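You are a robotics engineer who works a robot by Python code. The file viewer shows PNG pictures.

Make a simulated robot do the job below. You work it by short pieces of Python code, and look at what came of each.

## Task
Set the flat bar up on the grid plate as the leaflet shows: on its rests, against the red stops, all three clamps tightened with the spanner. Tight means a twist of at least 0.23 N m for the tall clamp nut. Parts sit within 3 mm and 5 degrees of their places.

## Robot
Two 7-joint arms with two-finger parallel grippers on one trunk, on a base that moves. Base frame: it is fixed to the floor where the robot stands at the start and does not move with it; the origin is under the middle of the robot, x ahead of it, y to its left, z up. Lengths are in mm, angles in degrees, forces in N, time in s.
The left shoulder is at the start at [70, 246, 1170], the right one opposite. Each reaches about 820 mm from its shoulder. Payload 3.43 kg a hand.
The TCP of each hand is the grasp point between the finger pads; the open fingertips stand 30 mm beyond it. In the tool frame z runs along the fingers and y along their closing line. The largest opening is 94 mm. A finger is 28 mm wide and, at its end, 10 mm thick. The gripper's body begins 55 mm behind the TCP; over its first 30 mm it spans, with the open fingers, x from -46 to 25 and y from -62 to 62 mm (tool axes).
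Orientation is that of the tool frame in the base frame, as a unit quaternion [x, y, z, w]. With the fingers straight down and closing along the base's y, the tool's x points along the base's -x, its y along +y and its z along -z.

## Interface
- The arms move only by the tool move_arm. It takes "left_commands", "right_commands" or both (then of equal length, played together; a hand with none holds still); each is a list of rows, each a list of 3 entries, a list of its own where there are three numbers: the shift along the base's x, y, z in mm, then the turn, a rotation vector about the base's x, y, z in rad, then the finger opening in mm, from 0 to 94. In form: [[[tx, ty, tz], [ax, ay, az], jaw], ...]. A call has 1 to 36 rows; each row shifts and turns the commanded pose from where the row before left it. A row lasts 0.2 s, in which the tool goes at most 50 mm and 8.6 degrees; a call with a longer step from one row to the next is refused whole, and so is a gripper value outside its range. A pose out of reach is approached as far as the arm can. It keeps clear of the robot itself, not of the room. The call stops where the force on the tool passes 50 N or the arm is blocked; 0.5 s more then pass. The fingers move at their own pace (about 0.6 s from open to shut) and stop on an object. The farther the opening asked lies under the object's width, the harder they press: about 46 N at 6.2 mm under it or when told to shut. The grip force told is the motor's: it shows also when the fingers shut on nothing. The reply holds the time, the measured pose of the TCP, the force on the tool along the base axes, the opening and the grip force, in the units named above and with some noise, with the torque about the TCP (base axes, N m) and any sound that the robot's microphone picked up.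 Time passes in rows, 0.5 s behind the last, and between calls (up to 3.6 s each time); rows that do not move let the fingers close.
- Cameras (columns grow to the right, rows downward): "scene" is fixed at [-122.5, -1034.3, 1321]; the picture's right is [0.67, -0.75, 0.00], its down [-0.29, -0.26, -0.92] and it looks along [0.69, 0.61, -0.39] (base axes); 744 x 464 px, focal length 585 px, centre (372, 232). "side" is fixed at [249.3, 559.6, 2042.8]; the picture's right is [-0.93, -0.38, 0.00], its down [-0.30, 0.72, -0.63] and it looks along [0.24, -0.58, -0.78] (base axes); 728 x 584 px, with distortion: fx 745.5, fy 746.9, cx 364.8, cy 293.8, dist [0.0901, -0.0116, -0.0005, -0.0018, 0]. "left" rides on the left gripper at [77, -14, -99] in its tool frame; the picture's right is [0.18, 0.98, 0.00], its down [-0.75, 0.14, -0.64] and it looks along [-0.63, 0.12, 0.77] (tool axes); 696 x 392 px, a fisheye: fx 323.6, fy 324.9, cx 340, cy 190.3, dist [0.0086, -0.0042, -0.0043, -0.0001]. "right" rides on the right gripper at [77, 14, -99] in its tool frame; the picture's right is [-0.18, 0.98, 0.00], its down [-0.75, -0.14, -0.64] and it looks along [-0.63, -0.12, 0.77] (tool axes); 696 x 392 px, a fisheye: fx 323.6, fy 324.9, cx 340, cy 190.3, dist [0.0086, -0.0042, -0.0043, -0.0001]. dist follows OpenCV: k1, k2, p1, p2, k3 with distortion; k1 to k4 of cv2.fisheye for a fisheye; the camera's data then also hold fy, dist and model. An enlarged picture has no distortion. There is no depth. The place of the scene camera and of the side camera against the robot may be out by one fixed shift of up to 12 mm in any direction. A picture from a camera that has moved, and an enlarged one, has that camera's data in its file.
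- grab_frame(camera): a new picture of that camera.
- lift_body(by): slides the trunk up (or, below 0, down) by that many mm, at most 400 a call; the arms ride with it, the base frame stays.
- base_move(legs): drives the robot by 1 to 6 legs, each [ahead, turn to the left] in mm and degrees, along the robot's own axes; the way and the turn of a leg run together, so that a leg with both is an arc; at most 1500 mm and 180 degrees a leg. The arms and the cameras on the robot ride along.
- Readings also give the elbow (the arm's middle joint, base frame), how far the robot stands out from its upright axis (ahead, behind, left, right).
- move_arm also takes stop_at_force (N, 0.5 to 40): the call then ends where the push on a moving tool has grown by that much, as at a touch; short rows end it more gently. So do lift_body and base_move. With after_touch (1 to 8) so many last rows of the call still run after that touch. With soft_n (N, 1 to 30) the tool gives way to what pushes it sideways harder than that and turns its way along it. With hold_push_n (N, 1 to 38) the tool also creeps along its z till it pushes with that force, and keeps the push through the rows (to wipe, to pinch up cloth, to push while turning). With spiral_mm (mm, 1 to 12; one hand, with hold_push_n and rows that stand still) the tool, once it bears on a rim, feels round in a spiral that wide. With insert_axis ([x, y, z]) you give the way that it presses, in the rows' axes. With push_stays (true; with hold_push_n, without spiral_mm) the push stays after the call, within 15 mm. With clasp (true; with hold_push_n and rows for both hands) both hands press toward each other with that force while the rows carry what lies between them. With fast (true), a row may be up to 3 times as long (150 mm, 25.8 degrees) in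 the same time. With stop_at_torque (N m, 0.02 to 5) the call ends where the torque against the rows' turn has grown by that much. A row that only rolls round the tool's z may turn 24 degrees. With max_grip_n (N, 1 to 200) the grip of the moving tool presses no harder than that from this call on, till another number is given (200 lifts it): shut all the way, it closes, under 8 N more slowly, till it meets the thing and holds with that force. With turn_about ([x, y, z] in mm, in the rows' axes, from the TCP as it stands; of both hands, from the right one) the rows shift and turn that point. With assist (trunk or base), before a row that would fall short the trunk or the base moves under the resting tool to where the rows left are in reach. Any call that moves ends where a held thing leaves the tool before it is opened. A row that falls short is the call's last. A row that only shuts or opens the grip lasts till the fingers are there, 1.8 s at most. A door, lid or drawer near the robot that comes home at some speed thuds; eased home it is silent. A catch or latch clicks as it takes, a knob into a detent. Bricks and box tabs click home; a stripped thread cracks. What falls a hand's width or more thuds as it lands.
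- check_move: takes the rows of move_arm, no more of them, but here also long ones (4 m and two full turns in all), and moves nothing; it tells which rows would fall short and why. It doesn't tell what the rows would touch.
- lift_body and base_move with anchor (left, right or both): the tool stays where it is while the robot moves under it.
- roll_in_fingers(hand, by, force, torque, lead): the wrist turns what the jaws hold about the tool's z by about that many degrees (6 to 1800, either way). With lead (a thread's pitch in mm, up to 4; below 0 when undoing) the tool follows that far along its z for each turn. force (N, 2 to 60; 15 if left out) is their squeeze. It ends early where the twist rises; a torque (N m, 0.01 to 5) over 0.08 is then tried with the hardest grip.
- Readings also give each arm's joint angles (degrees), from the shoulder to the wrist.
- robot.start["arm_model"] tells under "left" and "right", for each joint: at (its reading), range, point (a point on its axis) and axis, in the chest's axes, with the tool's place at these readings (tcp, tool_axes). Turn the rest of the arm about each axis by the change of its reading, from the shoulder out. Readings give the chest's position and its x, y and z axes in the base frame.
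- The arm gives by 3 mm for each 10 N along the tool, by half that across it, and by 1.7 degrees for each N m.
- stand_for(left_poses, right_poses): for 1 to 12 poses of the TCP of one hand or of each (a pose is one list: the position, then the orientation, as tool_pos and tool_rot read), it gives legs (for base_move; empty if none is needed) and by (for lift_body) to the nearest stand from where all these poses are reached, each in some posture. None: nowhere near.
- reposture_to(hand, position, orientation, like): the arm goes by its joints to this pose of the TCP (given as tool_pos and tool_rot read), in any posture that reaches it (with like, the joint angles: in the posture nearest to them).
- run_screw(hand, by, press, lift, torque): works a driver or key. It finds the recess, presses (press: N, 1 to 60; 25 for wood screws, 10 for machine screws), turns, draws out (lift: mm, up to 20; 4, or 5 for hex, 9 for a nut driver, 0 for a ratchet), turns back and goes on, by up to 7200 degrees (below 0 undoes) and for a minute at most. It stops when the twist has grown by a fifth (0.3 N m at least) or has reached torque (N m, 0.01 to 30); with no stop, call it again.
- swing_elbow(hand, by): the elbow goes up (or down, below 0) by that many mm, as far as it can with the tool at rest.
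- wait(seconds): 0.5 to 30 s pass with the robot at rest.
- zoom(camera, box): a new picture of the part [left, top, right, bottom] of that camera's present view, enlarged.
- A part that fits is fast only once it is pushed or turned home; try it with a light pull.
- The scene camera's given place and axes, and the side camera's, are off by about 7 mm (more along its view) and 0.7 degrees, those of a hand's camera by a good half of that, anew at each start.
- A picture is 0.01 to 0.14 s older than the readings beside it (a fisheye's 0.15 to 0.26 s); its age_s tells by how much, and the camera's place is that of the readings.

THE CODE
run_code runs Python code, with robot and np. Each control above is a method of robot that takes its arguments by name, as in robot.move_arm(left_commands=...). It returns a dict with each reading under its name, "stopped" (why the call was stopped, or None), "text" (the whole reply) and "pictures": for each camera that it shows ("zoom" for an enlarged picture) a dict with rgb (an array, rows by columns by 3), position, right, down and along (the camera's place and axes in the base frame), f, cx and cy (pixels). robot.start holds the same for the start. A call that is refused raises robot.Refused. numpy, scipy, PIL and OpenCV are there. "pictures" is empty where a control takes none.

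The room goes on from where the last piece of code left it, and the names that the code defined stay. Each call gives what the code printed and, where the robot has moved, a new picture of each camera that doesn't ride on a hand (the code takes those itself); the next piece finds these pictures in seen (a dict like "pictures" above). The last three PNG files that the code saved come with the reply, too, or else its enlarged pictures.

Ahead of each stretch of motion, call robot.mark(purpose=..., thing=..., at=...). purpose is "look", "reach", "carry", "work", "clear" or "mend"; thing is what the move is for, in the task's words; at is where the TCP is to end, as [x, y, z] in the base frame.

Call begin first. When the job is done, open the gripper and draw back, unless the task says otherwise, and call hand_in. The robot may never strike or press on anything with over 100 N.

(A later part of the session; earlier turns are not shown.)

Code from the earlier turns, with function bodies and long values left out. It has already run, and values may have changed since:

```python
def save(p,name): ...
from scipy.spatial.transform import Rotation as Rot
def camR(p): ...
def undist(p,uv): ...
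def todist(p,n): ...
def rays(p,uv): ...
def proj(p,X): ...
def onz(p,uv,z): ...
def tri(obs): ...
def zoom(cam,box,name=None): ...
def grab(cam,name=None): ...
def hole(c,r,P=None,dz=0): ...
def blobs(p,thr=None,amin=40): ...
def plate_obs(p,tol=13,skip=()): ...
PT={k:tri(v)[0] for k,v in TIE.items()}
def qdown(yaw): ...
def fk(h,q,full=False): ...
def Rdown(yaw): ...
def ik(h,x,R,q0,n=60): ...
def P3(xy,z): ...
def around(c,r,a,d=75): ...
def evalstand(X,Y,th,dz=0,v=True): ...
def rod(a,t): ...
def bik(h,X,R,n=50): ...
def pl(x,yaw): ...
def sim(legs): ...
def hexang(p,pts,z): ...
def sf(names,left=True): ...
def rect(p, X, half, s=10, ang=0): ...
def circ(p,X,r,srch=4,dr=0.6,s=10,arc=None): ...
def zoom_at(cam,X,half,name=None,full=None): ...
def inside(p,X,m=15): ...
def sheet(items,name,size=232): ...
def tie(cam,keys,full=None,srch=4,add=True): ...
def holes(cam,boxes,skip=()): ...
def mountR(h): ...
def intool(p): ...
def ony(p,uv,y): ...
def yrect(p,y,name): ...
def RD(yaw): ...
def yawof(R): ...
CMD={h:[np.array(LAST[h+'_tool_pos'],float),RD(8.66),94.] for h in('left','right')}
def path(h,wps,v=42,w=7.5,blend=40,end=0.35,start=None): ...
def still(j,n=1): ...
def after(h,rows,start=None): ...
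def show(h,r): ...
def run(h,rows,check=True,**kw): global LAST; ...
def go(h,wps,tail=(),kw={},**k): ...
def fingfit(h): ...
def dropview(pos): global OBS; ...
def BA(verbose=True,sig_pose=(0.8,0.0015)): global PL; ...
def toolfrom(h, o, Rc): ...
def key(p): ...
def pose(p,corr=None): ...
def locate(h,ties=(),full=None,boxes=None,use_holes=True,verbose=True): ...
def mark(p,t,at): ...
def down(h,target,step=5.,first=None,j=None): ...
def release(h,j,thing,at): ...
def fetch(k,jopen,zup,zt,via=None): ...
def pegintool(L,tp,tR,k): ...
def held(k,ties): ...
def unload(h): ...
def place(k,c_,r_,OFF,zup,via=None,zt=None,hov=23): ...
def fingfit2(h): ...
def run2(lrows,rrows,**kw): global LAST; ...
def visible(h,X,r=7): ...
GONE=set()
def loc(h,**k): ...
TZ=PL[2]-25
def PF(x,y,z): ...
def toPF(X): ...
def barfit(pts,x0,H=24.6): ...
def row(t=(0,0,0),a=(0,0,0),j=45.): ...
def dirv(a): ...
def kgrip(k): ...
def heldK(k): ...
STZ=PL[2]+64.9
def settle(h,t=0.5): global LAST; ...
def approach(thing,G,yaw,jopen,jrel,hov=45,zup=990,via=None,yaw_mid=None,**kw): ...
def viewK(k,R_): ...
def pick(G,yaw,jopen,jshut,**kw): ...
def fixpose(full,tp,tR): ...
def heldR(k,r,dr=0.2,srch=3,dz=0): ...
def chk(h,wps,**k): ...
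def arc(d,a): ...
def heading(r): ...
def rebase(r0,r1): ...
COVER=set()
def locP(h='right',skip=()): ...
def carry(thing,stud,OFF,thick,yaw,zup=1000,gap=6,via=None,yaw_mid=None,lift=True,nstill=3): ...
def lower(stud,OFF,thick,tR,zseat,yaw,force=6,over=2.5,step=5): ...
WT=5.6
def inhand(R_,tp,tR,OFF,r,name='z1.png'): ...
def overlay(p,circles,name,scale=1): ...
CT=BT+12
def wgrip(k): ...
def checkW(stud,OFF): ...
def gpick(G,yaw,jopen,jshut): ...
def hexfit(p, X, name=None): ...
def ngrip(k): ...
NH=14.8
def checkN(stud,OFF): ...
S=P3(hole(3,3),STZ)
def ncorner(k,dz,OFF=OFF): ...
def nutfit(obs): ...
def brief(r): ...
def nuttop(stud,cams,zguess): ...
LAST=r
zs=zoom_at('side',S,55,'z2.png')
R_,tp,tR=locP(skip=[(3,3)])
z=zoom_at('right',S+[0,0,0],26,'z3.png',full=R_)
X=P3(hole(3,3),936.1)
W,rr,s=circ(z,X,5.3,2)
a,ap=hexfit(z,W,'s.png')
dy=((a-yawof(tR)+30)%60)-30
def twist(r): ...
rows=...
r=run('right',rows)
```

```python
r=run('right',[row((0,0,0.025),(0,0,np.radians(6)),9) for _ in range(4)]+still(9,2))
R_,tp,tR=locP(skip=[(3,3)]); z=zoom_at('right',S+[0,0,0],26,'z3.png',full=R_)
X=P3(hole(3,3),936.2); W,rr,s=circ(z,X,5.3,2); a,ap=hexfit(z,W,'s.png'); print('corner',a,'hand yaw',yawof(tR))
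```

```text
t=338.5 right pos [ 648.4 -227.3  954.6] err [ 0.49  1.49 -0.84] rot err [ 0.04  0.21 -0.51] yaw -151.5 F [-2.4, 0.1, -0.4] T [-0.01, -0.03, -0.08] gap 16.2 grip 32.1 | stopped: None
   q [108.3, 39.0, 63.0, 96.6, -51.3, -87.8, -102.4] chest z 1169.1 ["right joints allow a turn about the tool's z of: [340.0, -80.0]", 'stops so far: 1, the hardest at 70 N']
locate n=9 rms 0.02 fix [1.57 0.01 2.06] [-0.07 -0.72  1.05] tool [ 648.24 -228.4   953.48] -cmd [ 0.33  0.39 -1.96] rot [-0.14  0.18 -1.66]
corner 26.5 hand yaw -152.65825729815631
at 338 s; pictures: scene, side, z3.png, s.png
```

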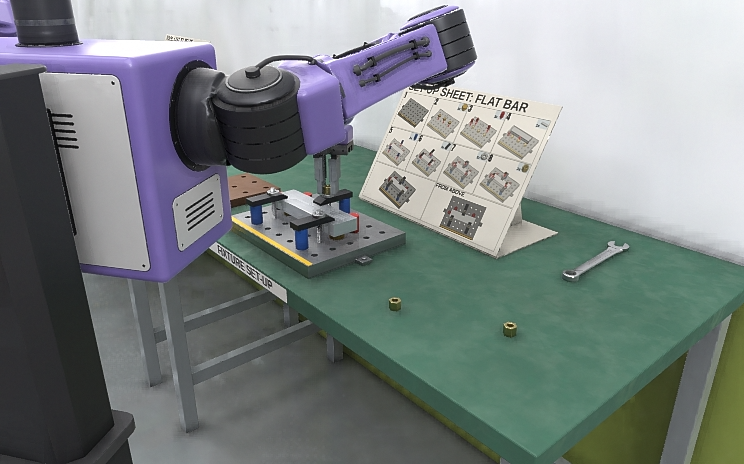

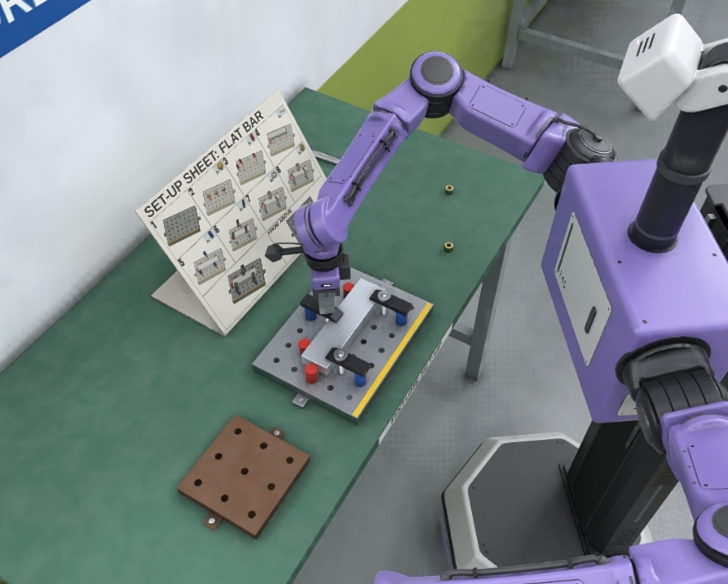

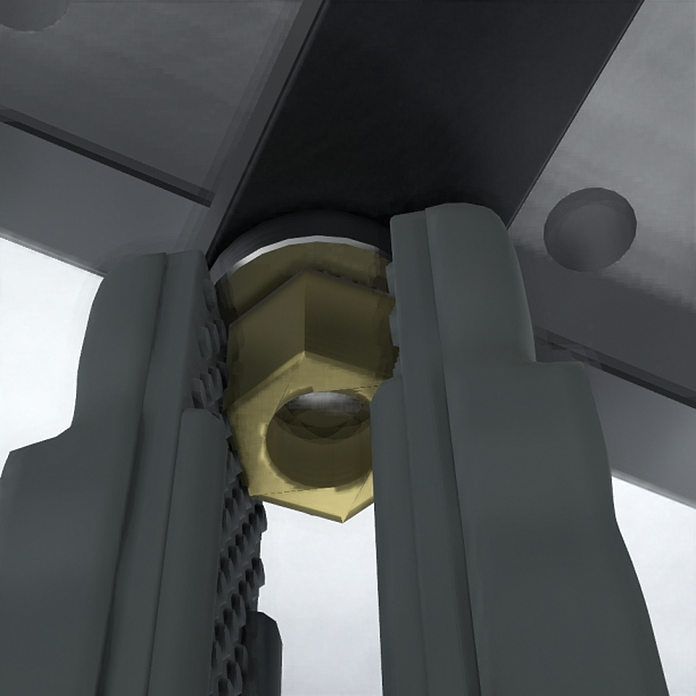

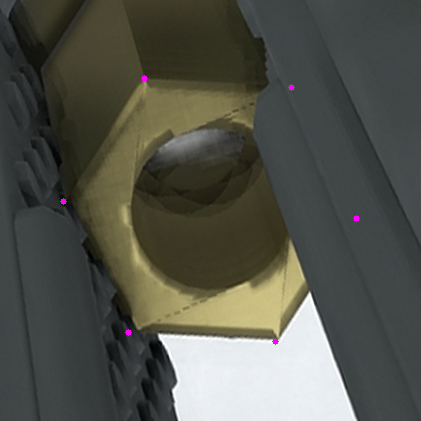

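```python
COVER.add((3,3)); CMD['right'][0]=np.array([647.9,-228.6,954.3])
def approach(thing,G,yaw,jopen,jrel,hov=45,zup=990,via=None,yaw_mid=None,y0=None,**kw):
    h='right'; c=CMD[h][0]; y0=yawof(CMD[h][1]) if y0 is None else y0; mark('reach',thing,G)
    rows=still(jrel) if jrel else []
    wps=[(P3(c,zup),y0,None)]+([(via,yaw_mid if yaw_mid is not None else (y0+yaw)/2,jopen)] if via is not None else [])+[(G+[0,0,hov+45],yaw,jopen),(G+[0,0,hov],yaw,jopen)]
    rows+=path(h,wps,start=after(h,rows),blend=[14]+([80] if via is not None else [])+[40],end=0.2,w=8.2)+still(jopen,2)
    r=run(h,rows,**kw)
    R_,tp,tR=loc(h)
    if tp is not None and np.linalg.norm(tp-CMD[h][0])<5: CMD[h][0]=tp.copy()
    return R_,tp,tR
def ngrip(k): return P3(PT[k],TZ+37)
R_,tp,tR=approach('nuts',ngrip('nutB'),48,32,30,hov=26,zup=992,via=np.array([610,-470,1000.]),yaw_mid=125)
z=zoom_at('right',PT['nutB'],20,full=R_); W,rr,s=circ(z,PT['nutB'],5.3,2); print(W-PT['nutB'],rr,hexfit(z,W,'s.png'),yawof(tR))
zc=zoom_at('scene',S,45,'z1.png'); zs=zoom_at('side',S,55,'z2.png'); nuttop((3,3),[zc,zs],936)
```

```text
t=344.3 right pos [ 553.4 -700.8  902.2] err [0.58 0.05 1.23] rot err [-0.05  0.1  -0.2 ] yaw 47.8 F [0.0, 0.2, -0.1] T [0.0, -0.01, -0.03] gap 31.0 grip 0.1 | stopped: None
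   q [119.5, 140.3, 63.9, 125.7, -69.9, -121.5, 10.9] chest z 1167.8 ["right joints allow a turn about the tool's z of: [170.0, -190.0]", 'stops so far: 1, the hardest at 70 N']
ties ['nutB']
locate n=1 rms 0.01 fix [-0.63  0.21  0.04] [-0.01 -0.02 -0.  ] tool [ 552.64 -699.95  901.58] -cmd [-0.18  0.91  0.61] rot [-0.05  0.08 -0.02]
[ 0.   -0.05  0.  ] 5.3 (np.float64(-15.5), 8.5) 47.9764701779641
scene top z 936.35 side err 3.84 r 5.2
side top z 935.89 side err 0.07 r 5.3
at 344 s; pictures: scene, side, s.png, z1.png, z2.png
```

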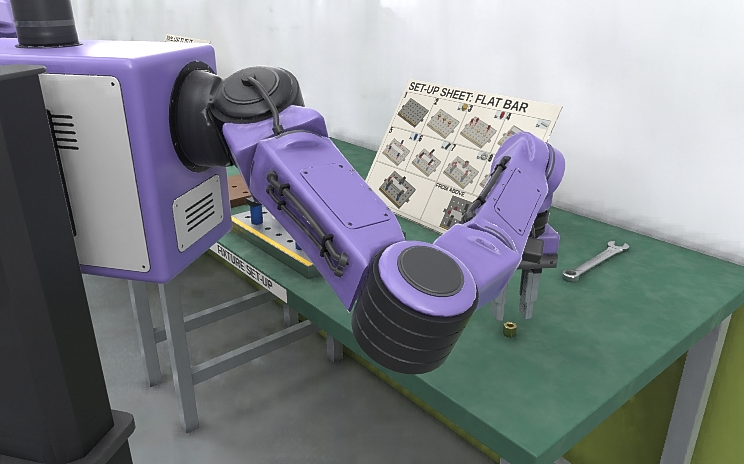

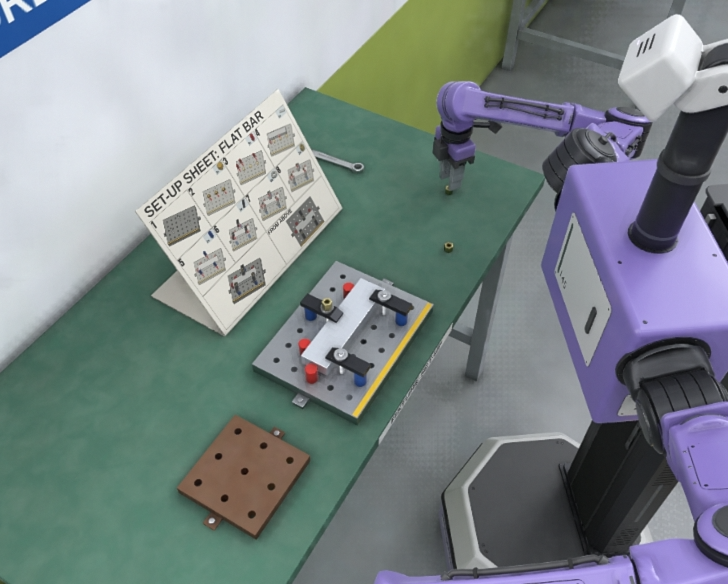

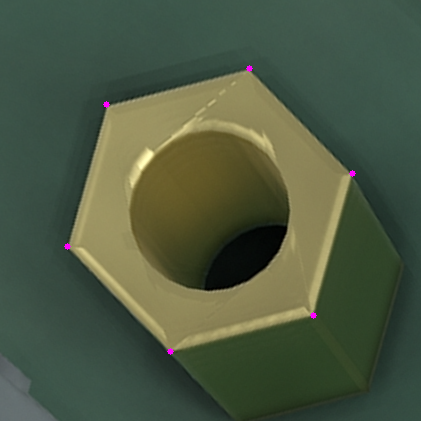

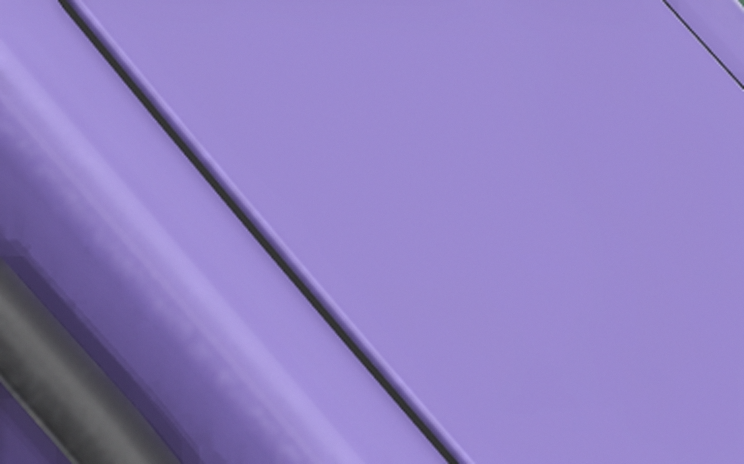

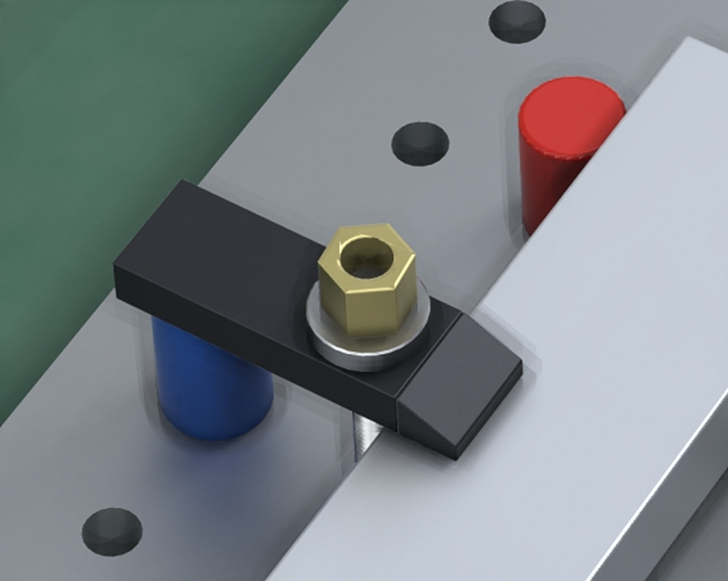

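```python
print('elbow',LAST['right_elbow'])
r=gpick(ngrip('nutB'),44.5,28,9); print('elbow',LAST['right_elbow'])
assert not r['stopped']
OFF=heldR('nutB',5.35,dr=0.2)
```

```text
elbow [230.5, -770.7, 1052.0]
t=346.7 right pos [ 553.8 -702.   877.2] err [ 0.98 -1.15  2.23] rot err [-0.04  0.11 -0.19] yaw 44.3 F [-0.5, -0.1, 0.6] T [-0.01, -0.01, 0.01] gap 16.2 grip 35.9 | stopped: None
   q [110.7, 137.2, 62.4, 123.9, -76.0, -106.5, 8.2] chest z 1172.2 ["right joints allow a turn about the tool's z of: [170.0, -180.0]", 'stops so far: 1, the hardest at 70 N']
elbow [230.1, -781.6, 1090.2]
nothing seen
nutB [] [1.45 0.55 0.  ] 5.3 tcp z 37.95 in tool [-1.59 -0.33 22.73]
at 347 s; pictures: scene, side, z1.png, s.png
```

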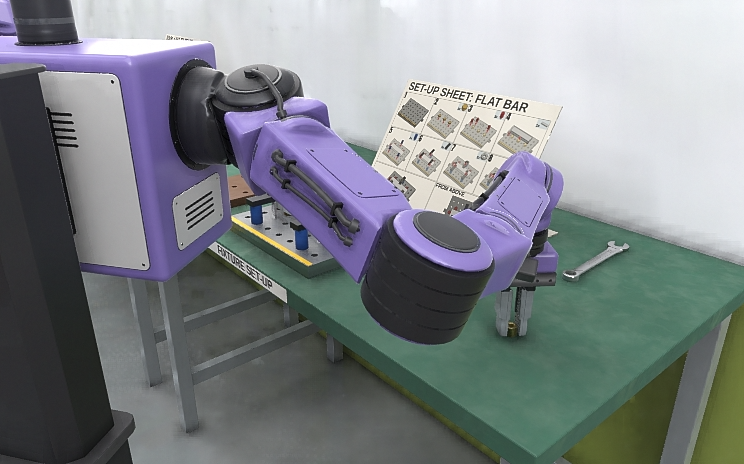

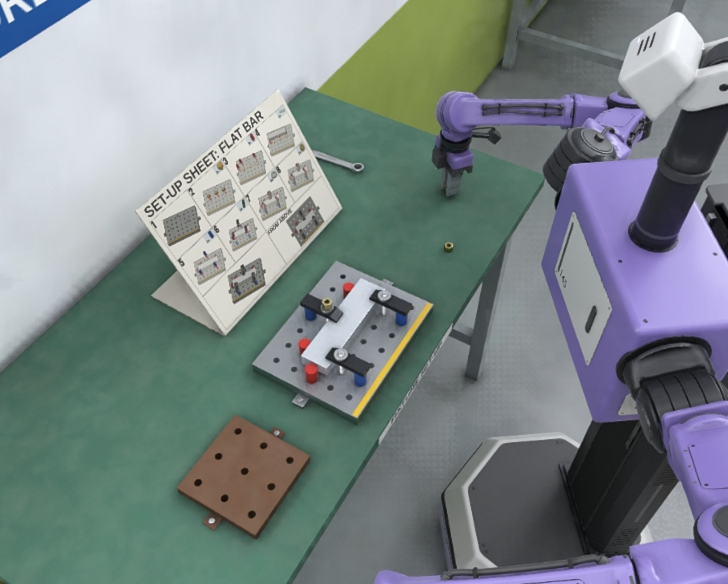

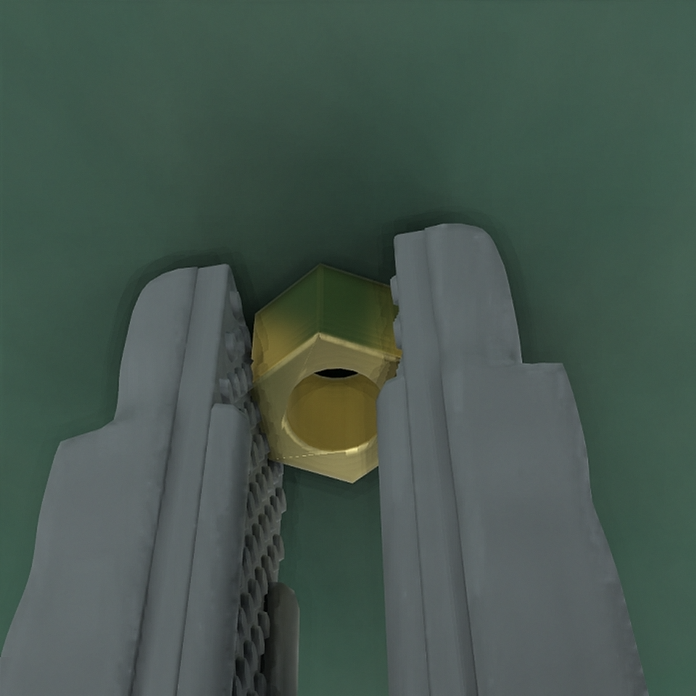

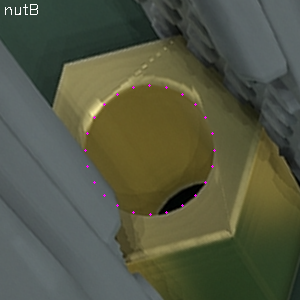

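```python
GONE.add('nutB'); OFF=np.array([-1.2,-0.2,22.0])
R_,tp,tR,B=carry('nuts',(1,1),OFF,NH,110,zup=1003,gap=4.5,nstill=4)
print('elbow',LAST['right_elbow'])
checkN((1,1),OFF)
```

```text
t=351.4 right pos [ 580.7 -139.8  969.3] err [ 0.96 -0.28  0.13] rot err [-0.32 -0.06 -0.05] yaw 110.0 F [0.1, -1.1, -0.6] T [0.01, 0.0, 0.01] gap 16.2 grip 35.9 | stopped: None
   q [94.1, 27.1, 83.8, 93.4, -54.3, -103.6, 16.4] chest z 1167.9 ["right joints allow a turn about the tool's z of: [210.0, -220.0]", 'stops so far: 1, the hardest at 70 N']
locate n=4 rms 0.02 fix [-0.53 -0.69  0.74] [ 0.02 -0.02  0.08] tool [ 579.29 -140.21  969.16] -cmd [-0.45 -0.69 -0.  ] rot [-0.22 -0.14  0.01]
bottom of hole vs stud top [-0.36 -0.83  4.49]
elbow [571.8, -471.3, 1185.0]
at 351 s; pictures: scene, side, s1.png, s2.png, s3.png
```

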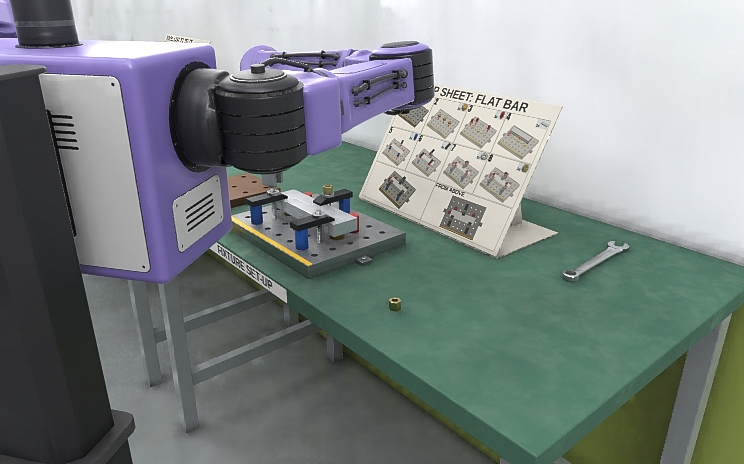

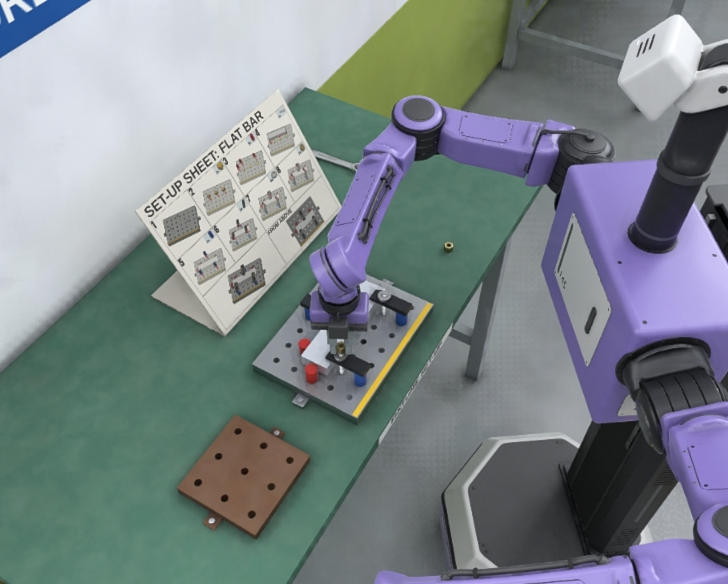

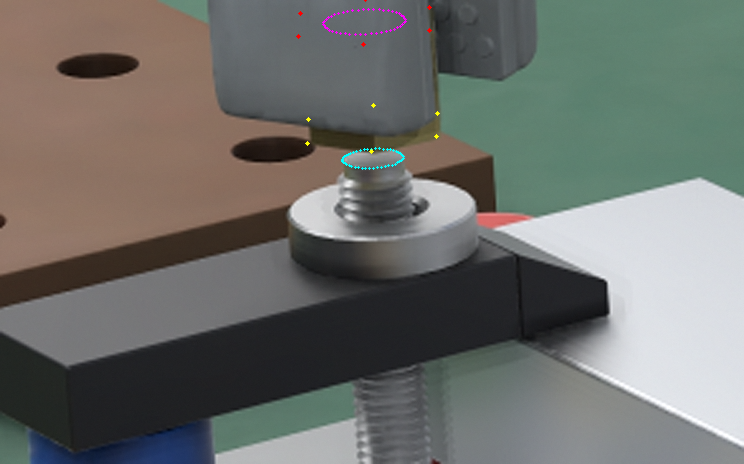

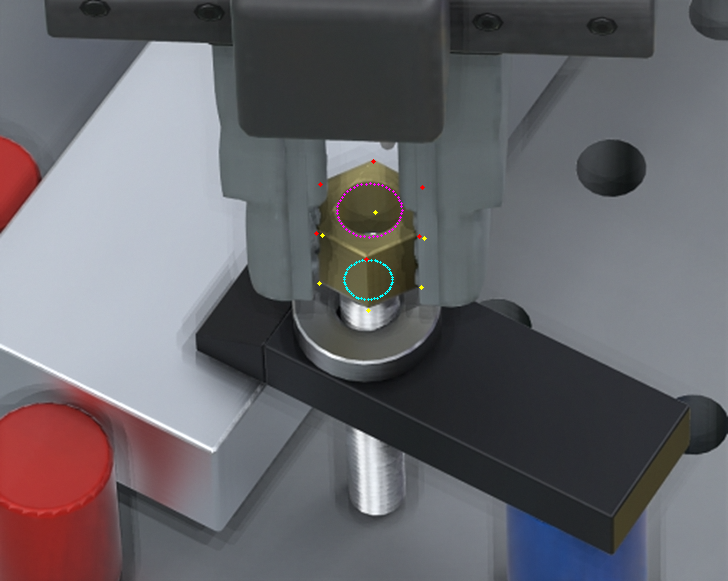

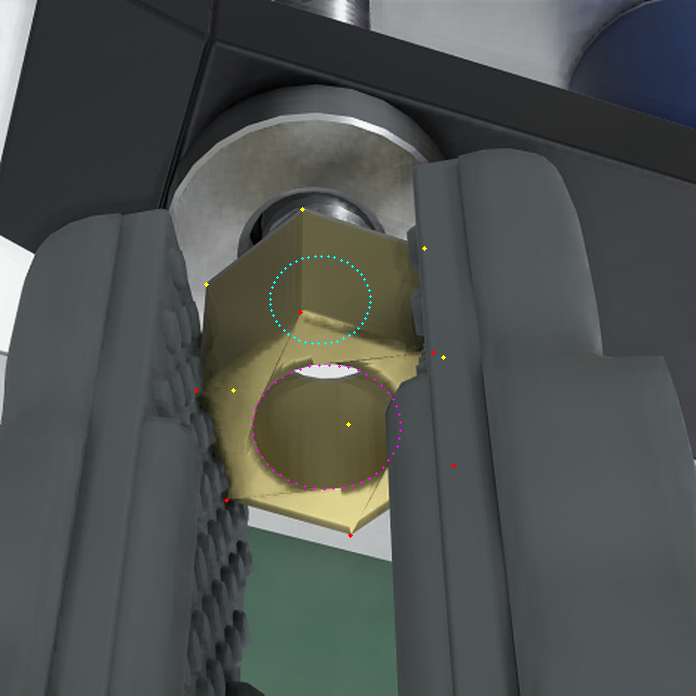

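```python
S=P3(hole(1,1),STZ); OFF=np.array([-0.9,-0.15,21.7])
mark('work','nuts',CMD['right'][0]-[0,0,6]); z0=CMD['right'][0].copy()
rows=[row((0.2,1.1,-1.0),j=9)]+[row((0,0,-1.3),j=9) for _ in range(7)]
r=run('right',rows,stop_at_force=4)
R_,tp,tR=locP(skip=[(1,1)]); print('moved',tp-z0)
zc=zoom_at('scene',S+[0,0,5],35,'z1.png'); zs=zoom_at('side',S,45,'z2.png'); z=zoom_at('right',S+[0,0,5],22,full=R_)
nuttop((1,1),[z,zs],941.5)
```

```text
t=353.4 right pos [ 580.4 -139.1  965.3] err [0.91 0.01 6.24] rot err [-0.32 -0.06 -0.05] yaw 110.0 F [-0.3, 0.2, 0.0] T [-0.04, 0.03, 0.02] gap 16.2 grip 35.9 | stopped: stopped in row 8 (right hand): the force on the tool changed by as much as was asked; the commanded pose now lies on the row's line, as far along as the tool got
   q [93.8, 26.7, 83.4, 93.0, -54.9, -102.8, 16.0] chest z 1167.8 ["right joints allow a turn about the tool's z of: [210.0, -220.0]", 'stops so far: 1, the hardest at 70 N', "stopped in row 8 (right hand): the force on the tool changed by as much as was asked; the commanded pose now lies on the row's line, as far along as the tool got"]
locate n=4 rms 0.01 fix [ 0.18 -0.67  1.97] [0.02 0.02 0.05] tool [ 579.71 -139.2   963.87] -cmd [-0.69 -0.1  -1.43] rot [-0.2  -0.08  0.04]
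moved [ 0.43  1.01 -5.3 ]
right top z 941.95 side err 0.0 r 5.43
side top z 941.72 side err 0.02 r 5.35
at 353 s; pictures: scene, side, z1.png, z2.png
```

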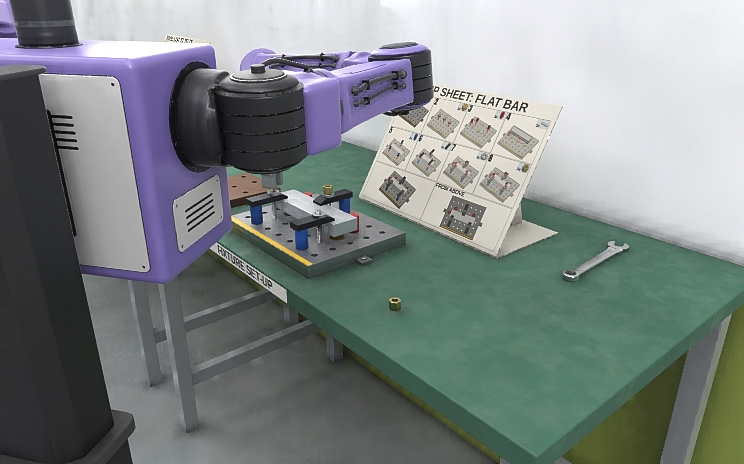

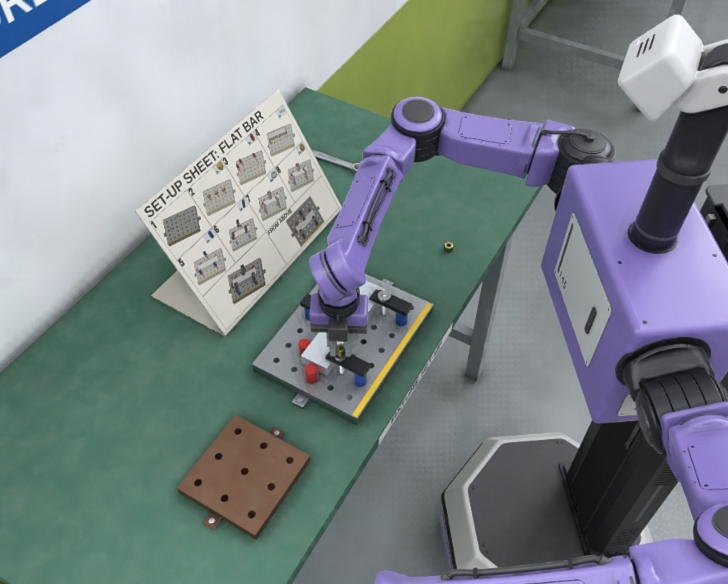

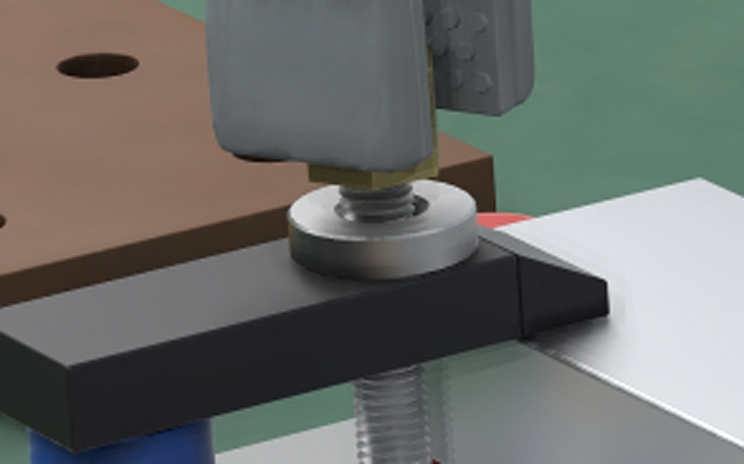

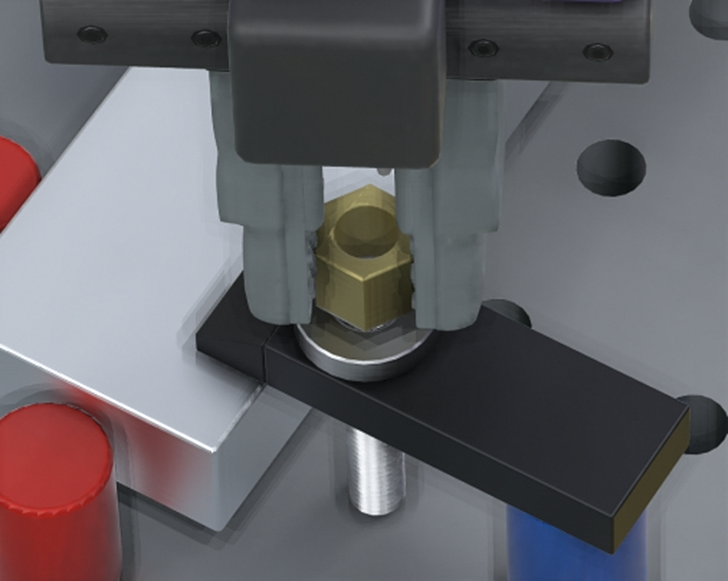

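```python
CMD['right'][0]=tp.copy(); ecc=(S-tp)*[1,1,0]; print(ecc)
def turn(h,about,deg,n,dz=0,j=9,**kw):
    global LAST
    rows=[row((0,0,dz/n),(0,0,np.radians(deg/n)),j) for _ in range(n)]
    c=robot.check_move(**{h+'_commands':rows},turn_about=[float(v) for v in about])['text'] if False else 'ok'
    r=robot.move_arm(**{h+'_commands':rows},turn_about=[float(v) for v in about],**kw); LAST=r
    Rz=Rot.from_euler('z',deg,degrees=True); CMD[h][0]=CMD[h][0]+about-Rz.apply(about)+[0,0,dz]; CMD[h][1]=Rz*CMD[h][1]; CMD[h][2]=j; show(h,r); return r
r=turn('right',ecc,-120,15,dz=-0.8)
R_,tp,tR=locP(skip=[(1,1)]); zs=zoom_at('side',S,45,'z2.png'); z=zoom_at('right',S+[0,0,5],22,'z3.png',full=R_)
nuttop((1,1),[z],941.3); print('ecc now',S-tp)
```

```text
[-0.2   0.87 -0.  ]
t=357.0 right pos [ 579.2 -137.2  964.6] err [0.54 0.86 1.53] rot err [ 0.02  0.23 -0.33] yaw -10.3 F [-3.1, 0.4, 2.9] T [-0.03, -0.02, 0.06] gap 16.2 grip 35.9 | stopped: None
   q [110.3, 22.2, 63.2, 92.8, -46.4, -84.5, 125.5] chest z 1168.5 ["right joints allow a turn about the tool's z of: [90.0, -340.0]", 'stops so far: 1, the hardest at 70 N']
locate n=8 rms 0.03 fix [-1.29  0.3   1.59] [-0.05  0.53 -0.78] tool [ 578.79 -138.12  963.38] -cmd [ 0.12 -0.06  0.31] rot [0.08 0.19 0.86]
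right top z 941.61 side err 0.02 r 5.34
ecc now [  0.73  -0.2  -35.51]
at 357 s; pictures: scene, side, z2.png, z3.png
```

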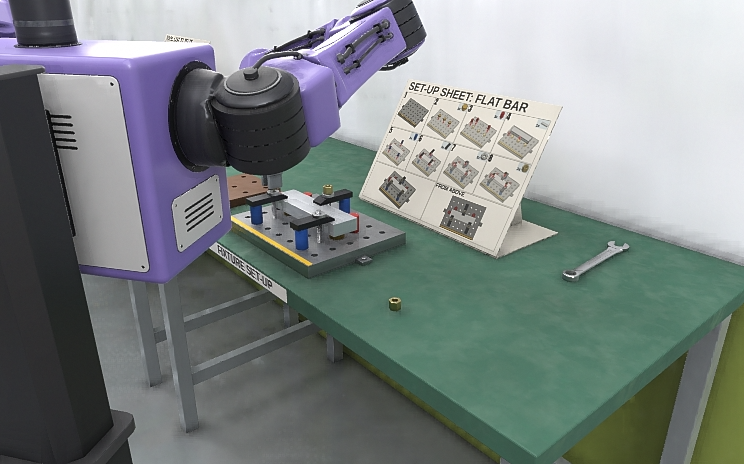

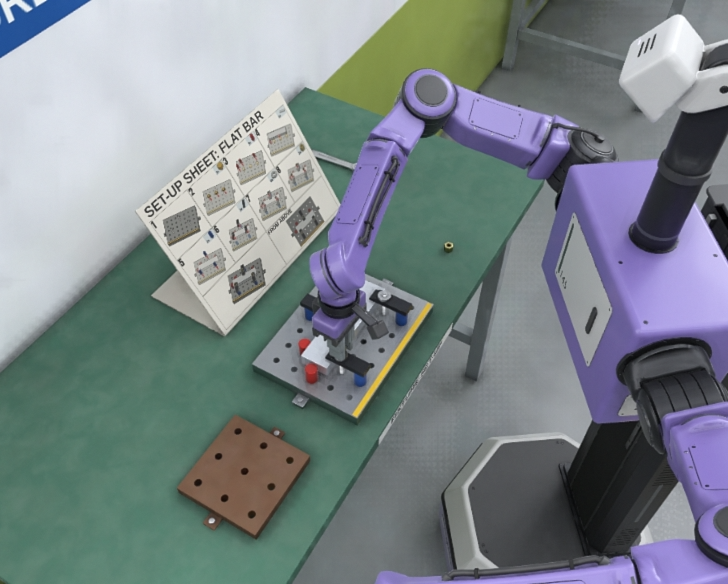

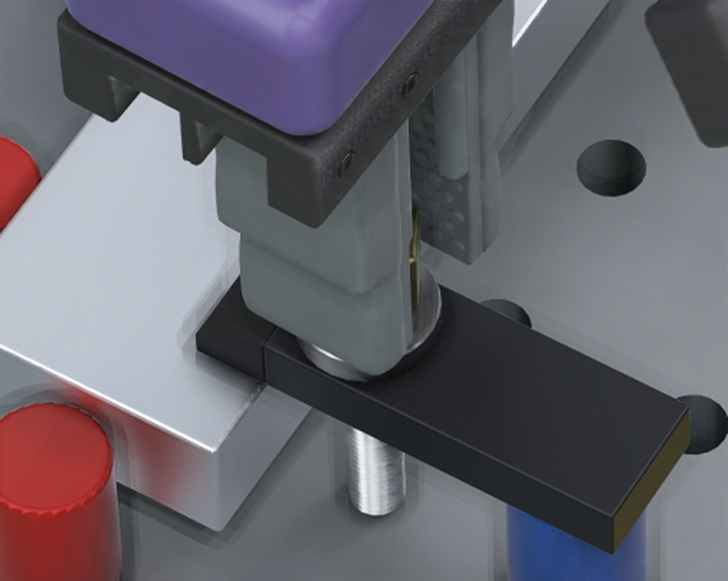

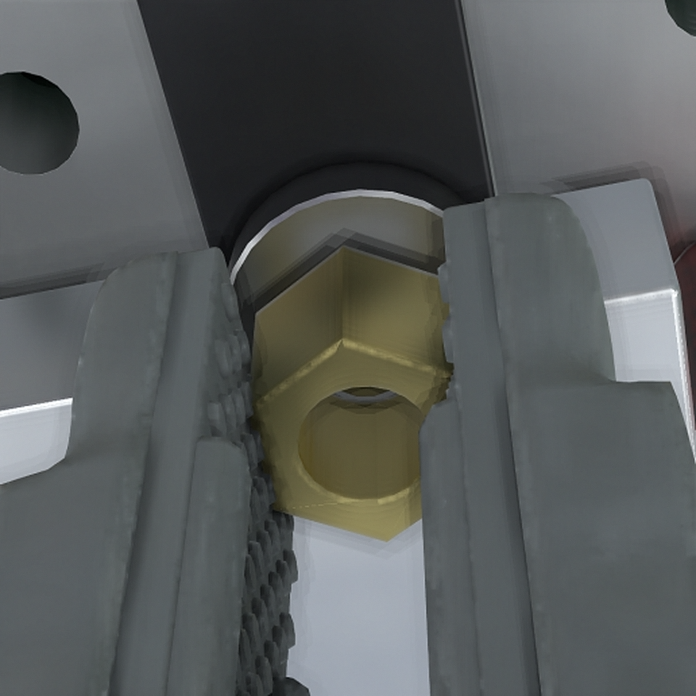

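```python
r=robot.roll_in_fingers(hand='right',by=1080,lead=1.5,force=15,torque=0.07); LAST=r; brief(r); print(r['stopped'],r['right_elbow'])
def nutstate(stud,zg):
    global R_,tp,tR,z,zs,zc
    S=P3(hole(*stud),STZ)
    R_,tp,tR=locP(skip=[stud]); z=zoom_at('right',S+[0,0,zg-936],24,'z3.png',full=R_); zs=zoom_at('side',S,50,'z2.png'); zc=zoom_at('scene',S,40,'z1.png')
    t=nuttop(stud,[z,zs],zg); W,rr,s=circ(z,P3(S,t[0]),5.3,1.5); a,ap=hexfit(z,W); print('corner',a,'hand yaw',round(yawof(tR),1),'ecc',(S-tp)[:2],'tcp over nut top',round(tp[2]-t[0],2)); return a,t
a,t=nutstate((1,1),937)
```

```text
time: 415.4
right_tool_pos: [581.2, -140.5, 957.7]
right_tool_rot: [0.639, 0.769, 0.005, -0.007]
right_ft_force: [0.7, -0.1, -0.3]
right_mean force: [-0.13, -0.02, -0.13]
right_ft_torque: [0.04, -0.02, -0.02]
right_finger_gap: 26.2
right_grip_force: 0.1
right_joint angles: [141.1, -15.9, 16.9, 93.6, 16.6, -51.7, 142.0]
stops so far: 1, the hardest at 70 N
fingers rolled: 971.0
strokes: 6
None [413.9, -339.3, 1363.0]
locate n=3 rms 0.04 fix [-0.62 -0.44  0.56] [-0.02  0.01  0.01] tool [ 579.18 -138.7   957.9 ] -cmd [ 0.52 -0.64 -5.17] rot [  0.62   0.9  -69.51]
right top z 938.07 side err 0.3 r 5.35
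side top z 937.19 side err 0.06 r 5.35
corner -19.0 hand yaw -79.5 ecc [0.34 0.37] tcp over nut top 19.83
at 415 s; pictures: scene, side, z3.png, z2.png, z1.png
```

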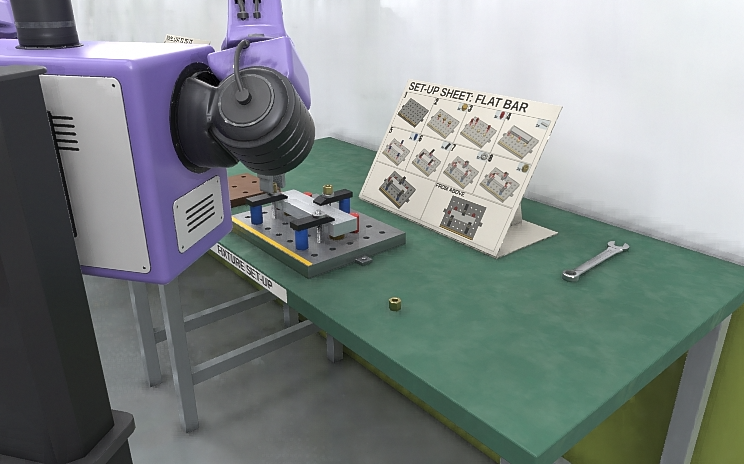

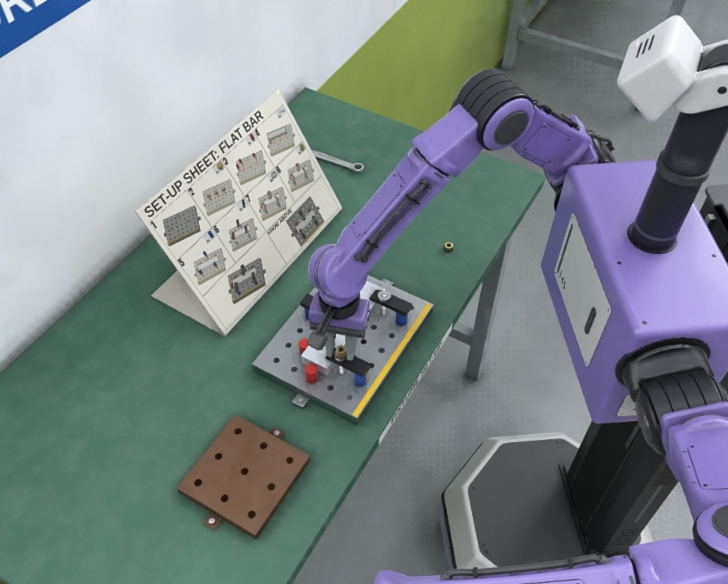

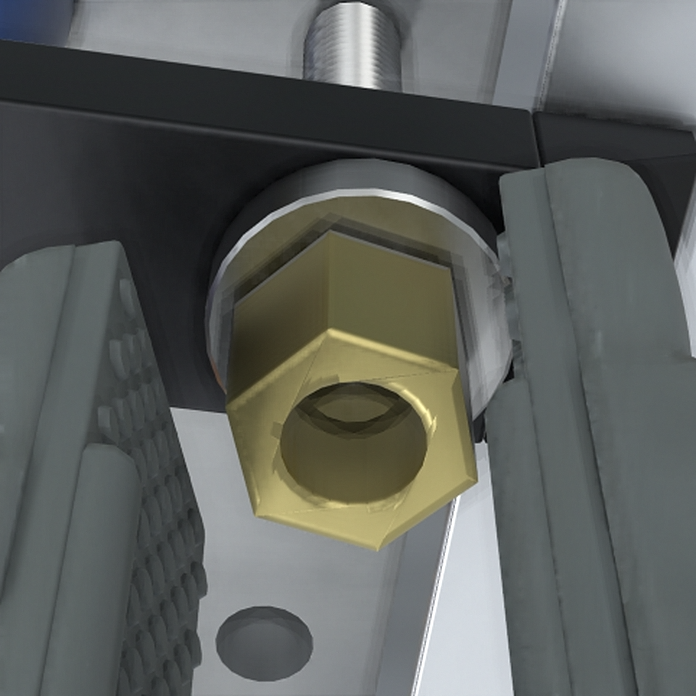

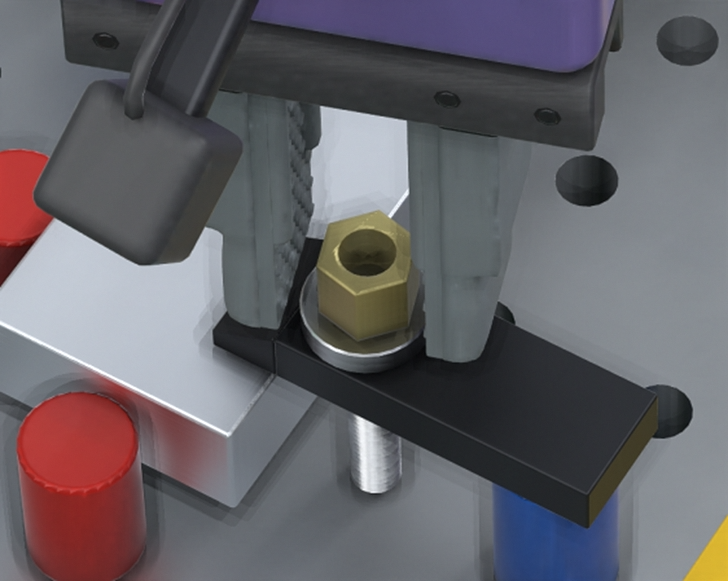

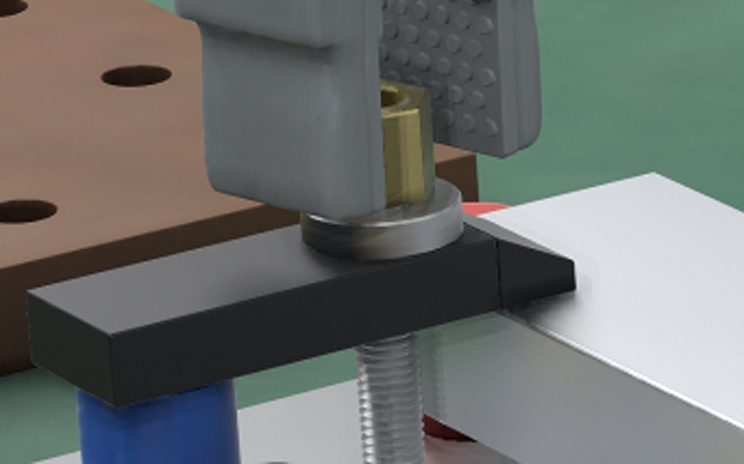

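```python
CMD['right']=[tp.copy(),tR,26.]
rows=[row((0,0,0),(0,0,np.radians(a)),30) for a in [8,16]+[20]*15+[16,12,8]]+still(30,2)
ax=tR.apply([0,0,-1.])
for q in rows: q[1]=(ax*np.linalg.norm(q[1])).tolist()
r=run('right',rows); print(r['right_elbow'])
a,t=nutstate((1,1),937.2)
```

```text
t=420.2 right pos [ 578.7 -139.3  958.3] err [-0.48 -0.6   0.4 ] rot err [-0.02  0.04 -0.02] yaw -79.5 F [0.3, -0.4, 0.3] T [0.04, -0.01, 0.01] gap 29.4 grip 0.0 | stopped: None
   q [94.7, 27.4, 82.2, 93.5, -54.9, -100.0, -156.0] chest z 1163.2 ["right joints allow a turn about the tool's z of: [360.0, -30.0]", 'stops so far: 1, the hardest at 70 N']
[575.8, -474.6, 1178.3]
locate n=3 rms 0.01 fix [ 0.48 -0.36 -0.39] [ 0.03  0.03 -0.  ] tool [ 579.83 -138.93  958.2 ] -cmd [ 0.64 -0.23  0.3 ] rot [-0.09  0.02 -0.1 ]
right top z 937.43 side err 0.1 r 5.34
side top z 937.23 side err 0.07 r 5.35
corner -19.0 hand yaw -79.6 ecc [-0.31  0.6 ] tcp over nut top 20.77
at 420 s; pictures: scene, side, z3.png, z2.png, z1.png
```

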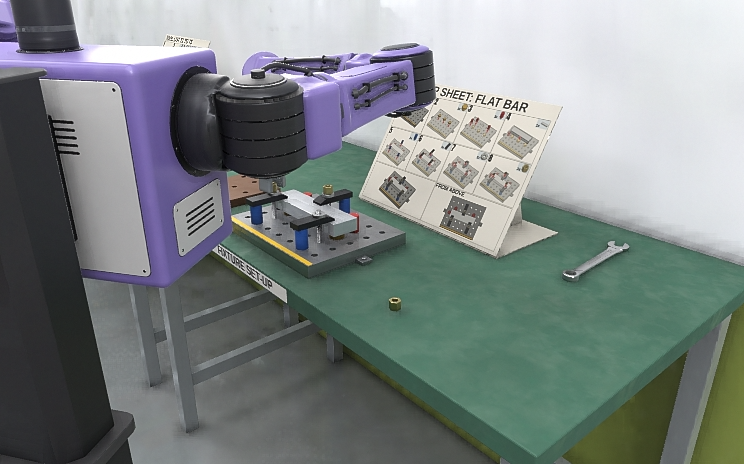

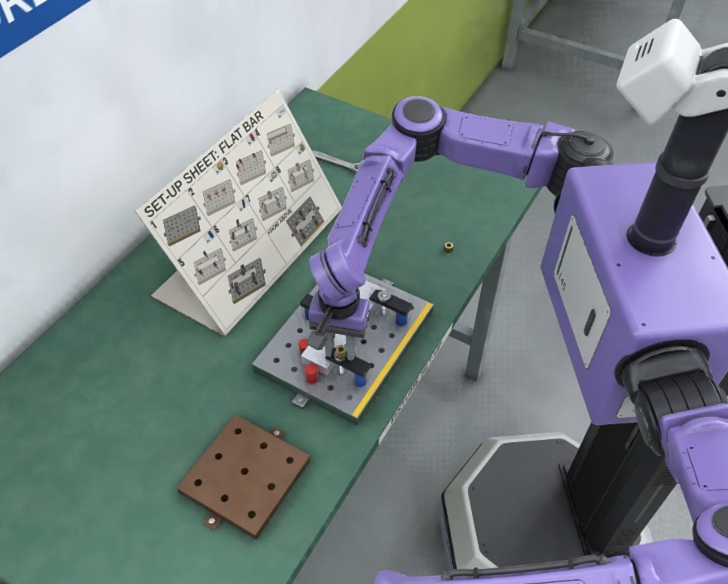

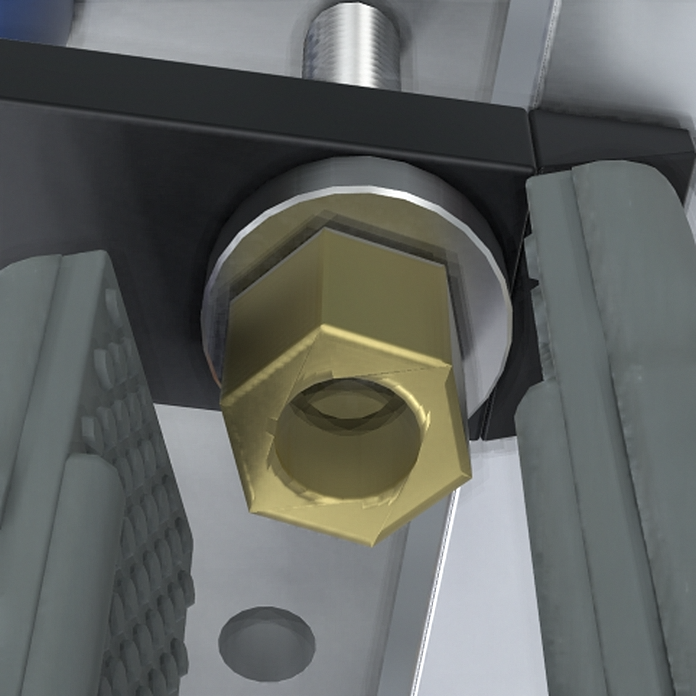

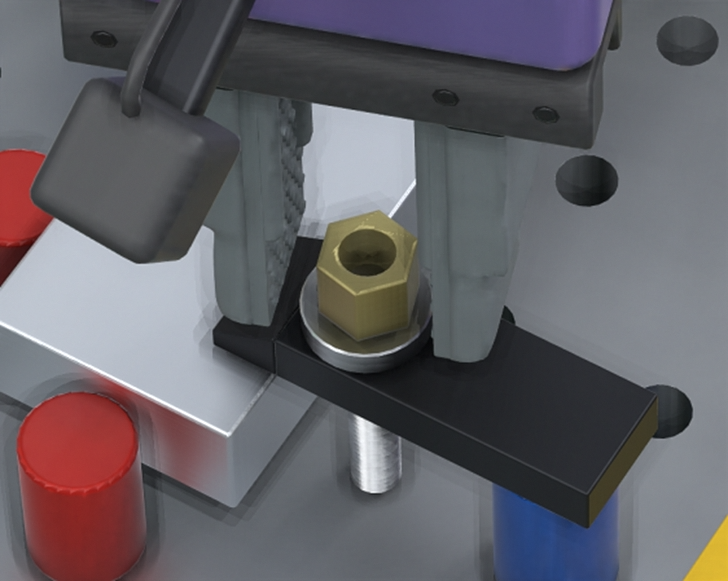

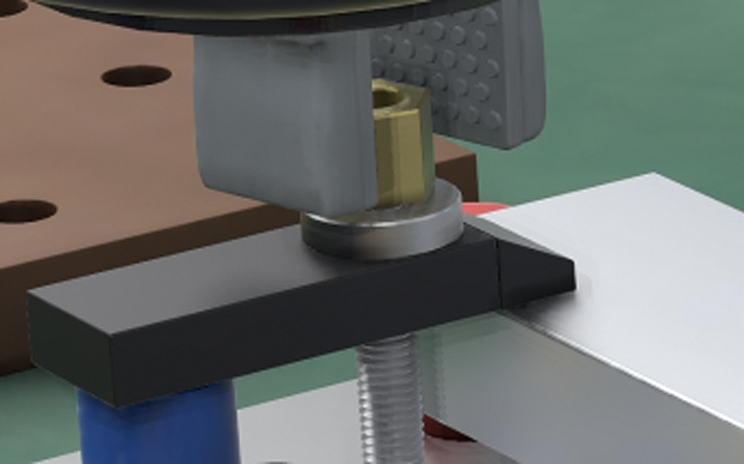

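```python
def square(stud,a,tp,tR,j,dz=0):
    S=hole(*stud); y=yawof(tR); y+=((a-y+30)%60)-30
    CMD['right']=[tp.copy(),tR,j]
    return [row([S[0]-tp[0],S[1]-tp[1],dz],(RD(y)*tR.inv()).as_rotvec(),j),row(j=j),row(j=10)]
def spin(deg,step):
    n=int(round(abs(deg)/step)); return [row((0,0,1.5*deg/360/n),(0,0,np.radians(deg/n)),10) for _ in range(n)]
rows=square((1,1),a,tp,tR,26)+spin(-255,8.5)
r=run('right',rows,stop_at_torque=0.12)
```

```text
t=427.8 right pos [ 580.2 -138.9  958.2] err [ 0.68 -0.57  1.06] rot err [-0.08  0.33  0.24] yaw 26.2 F [-0.2, -0.2, -0.3] T [0.0, -0.02, 0.02] gap 16.2 grip 33.0 | stopped: None
   q [131.4, 3.8, 34.7, 92.8, -19.8, -60.4, 64.7] chest z 1162.9 ["right joints allow a turn about the tool's z of: [100.0, -280.0]", 'stops so far: 1, the hardest at 70 N']
at 428 s; pictures: scene, side
```

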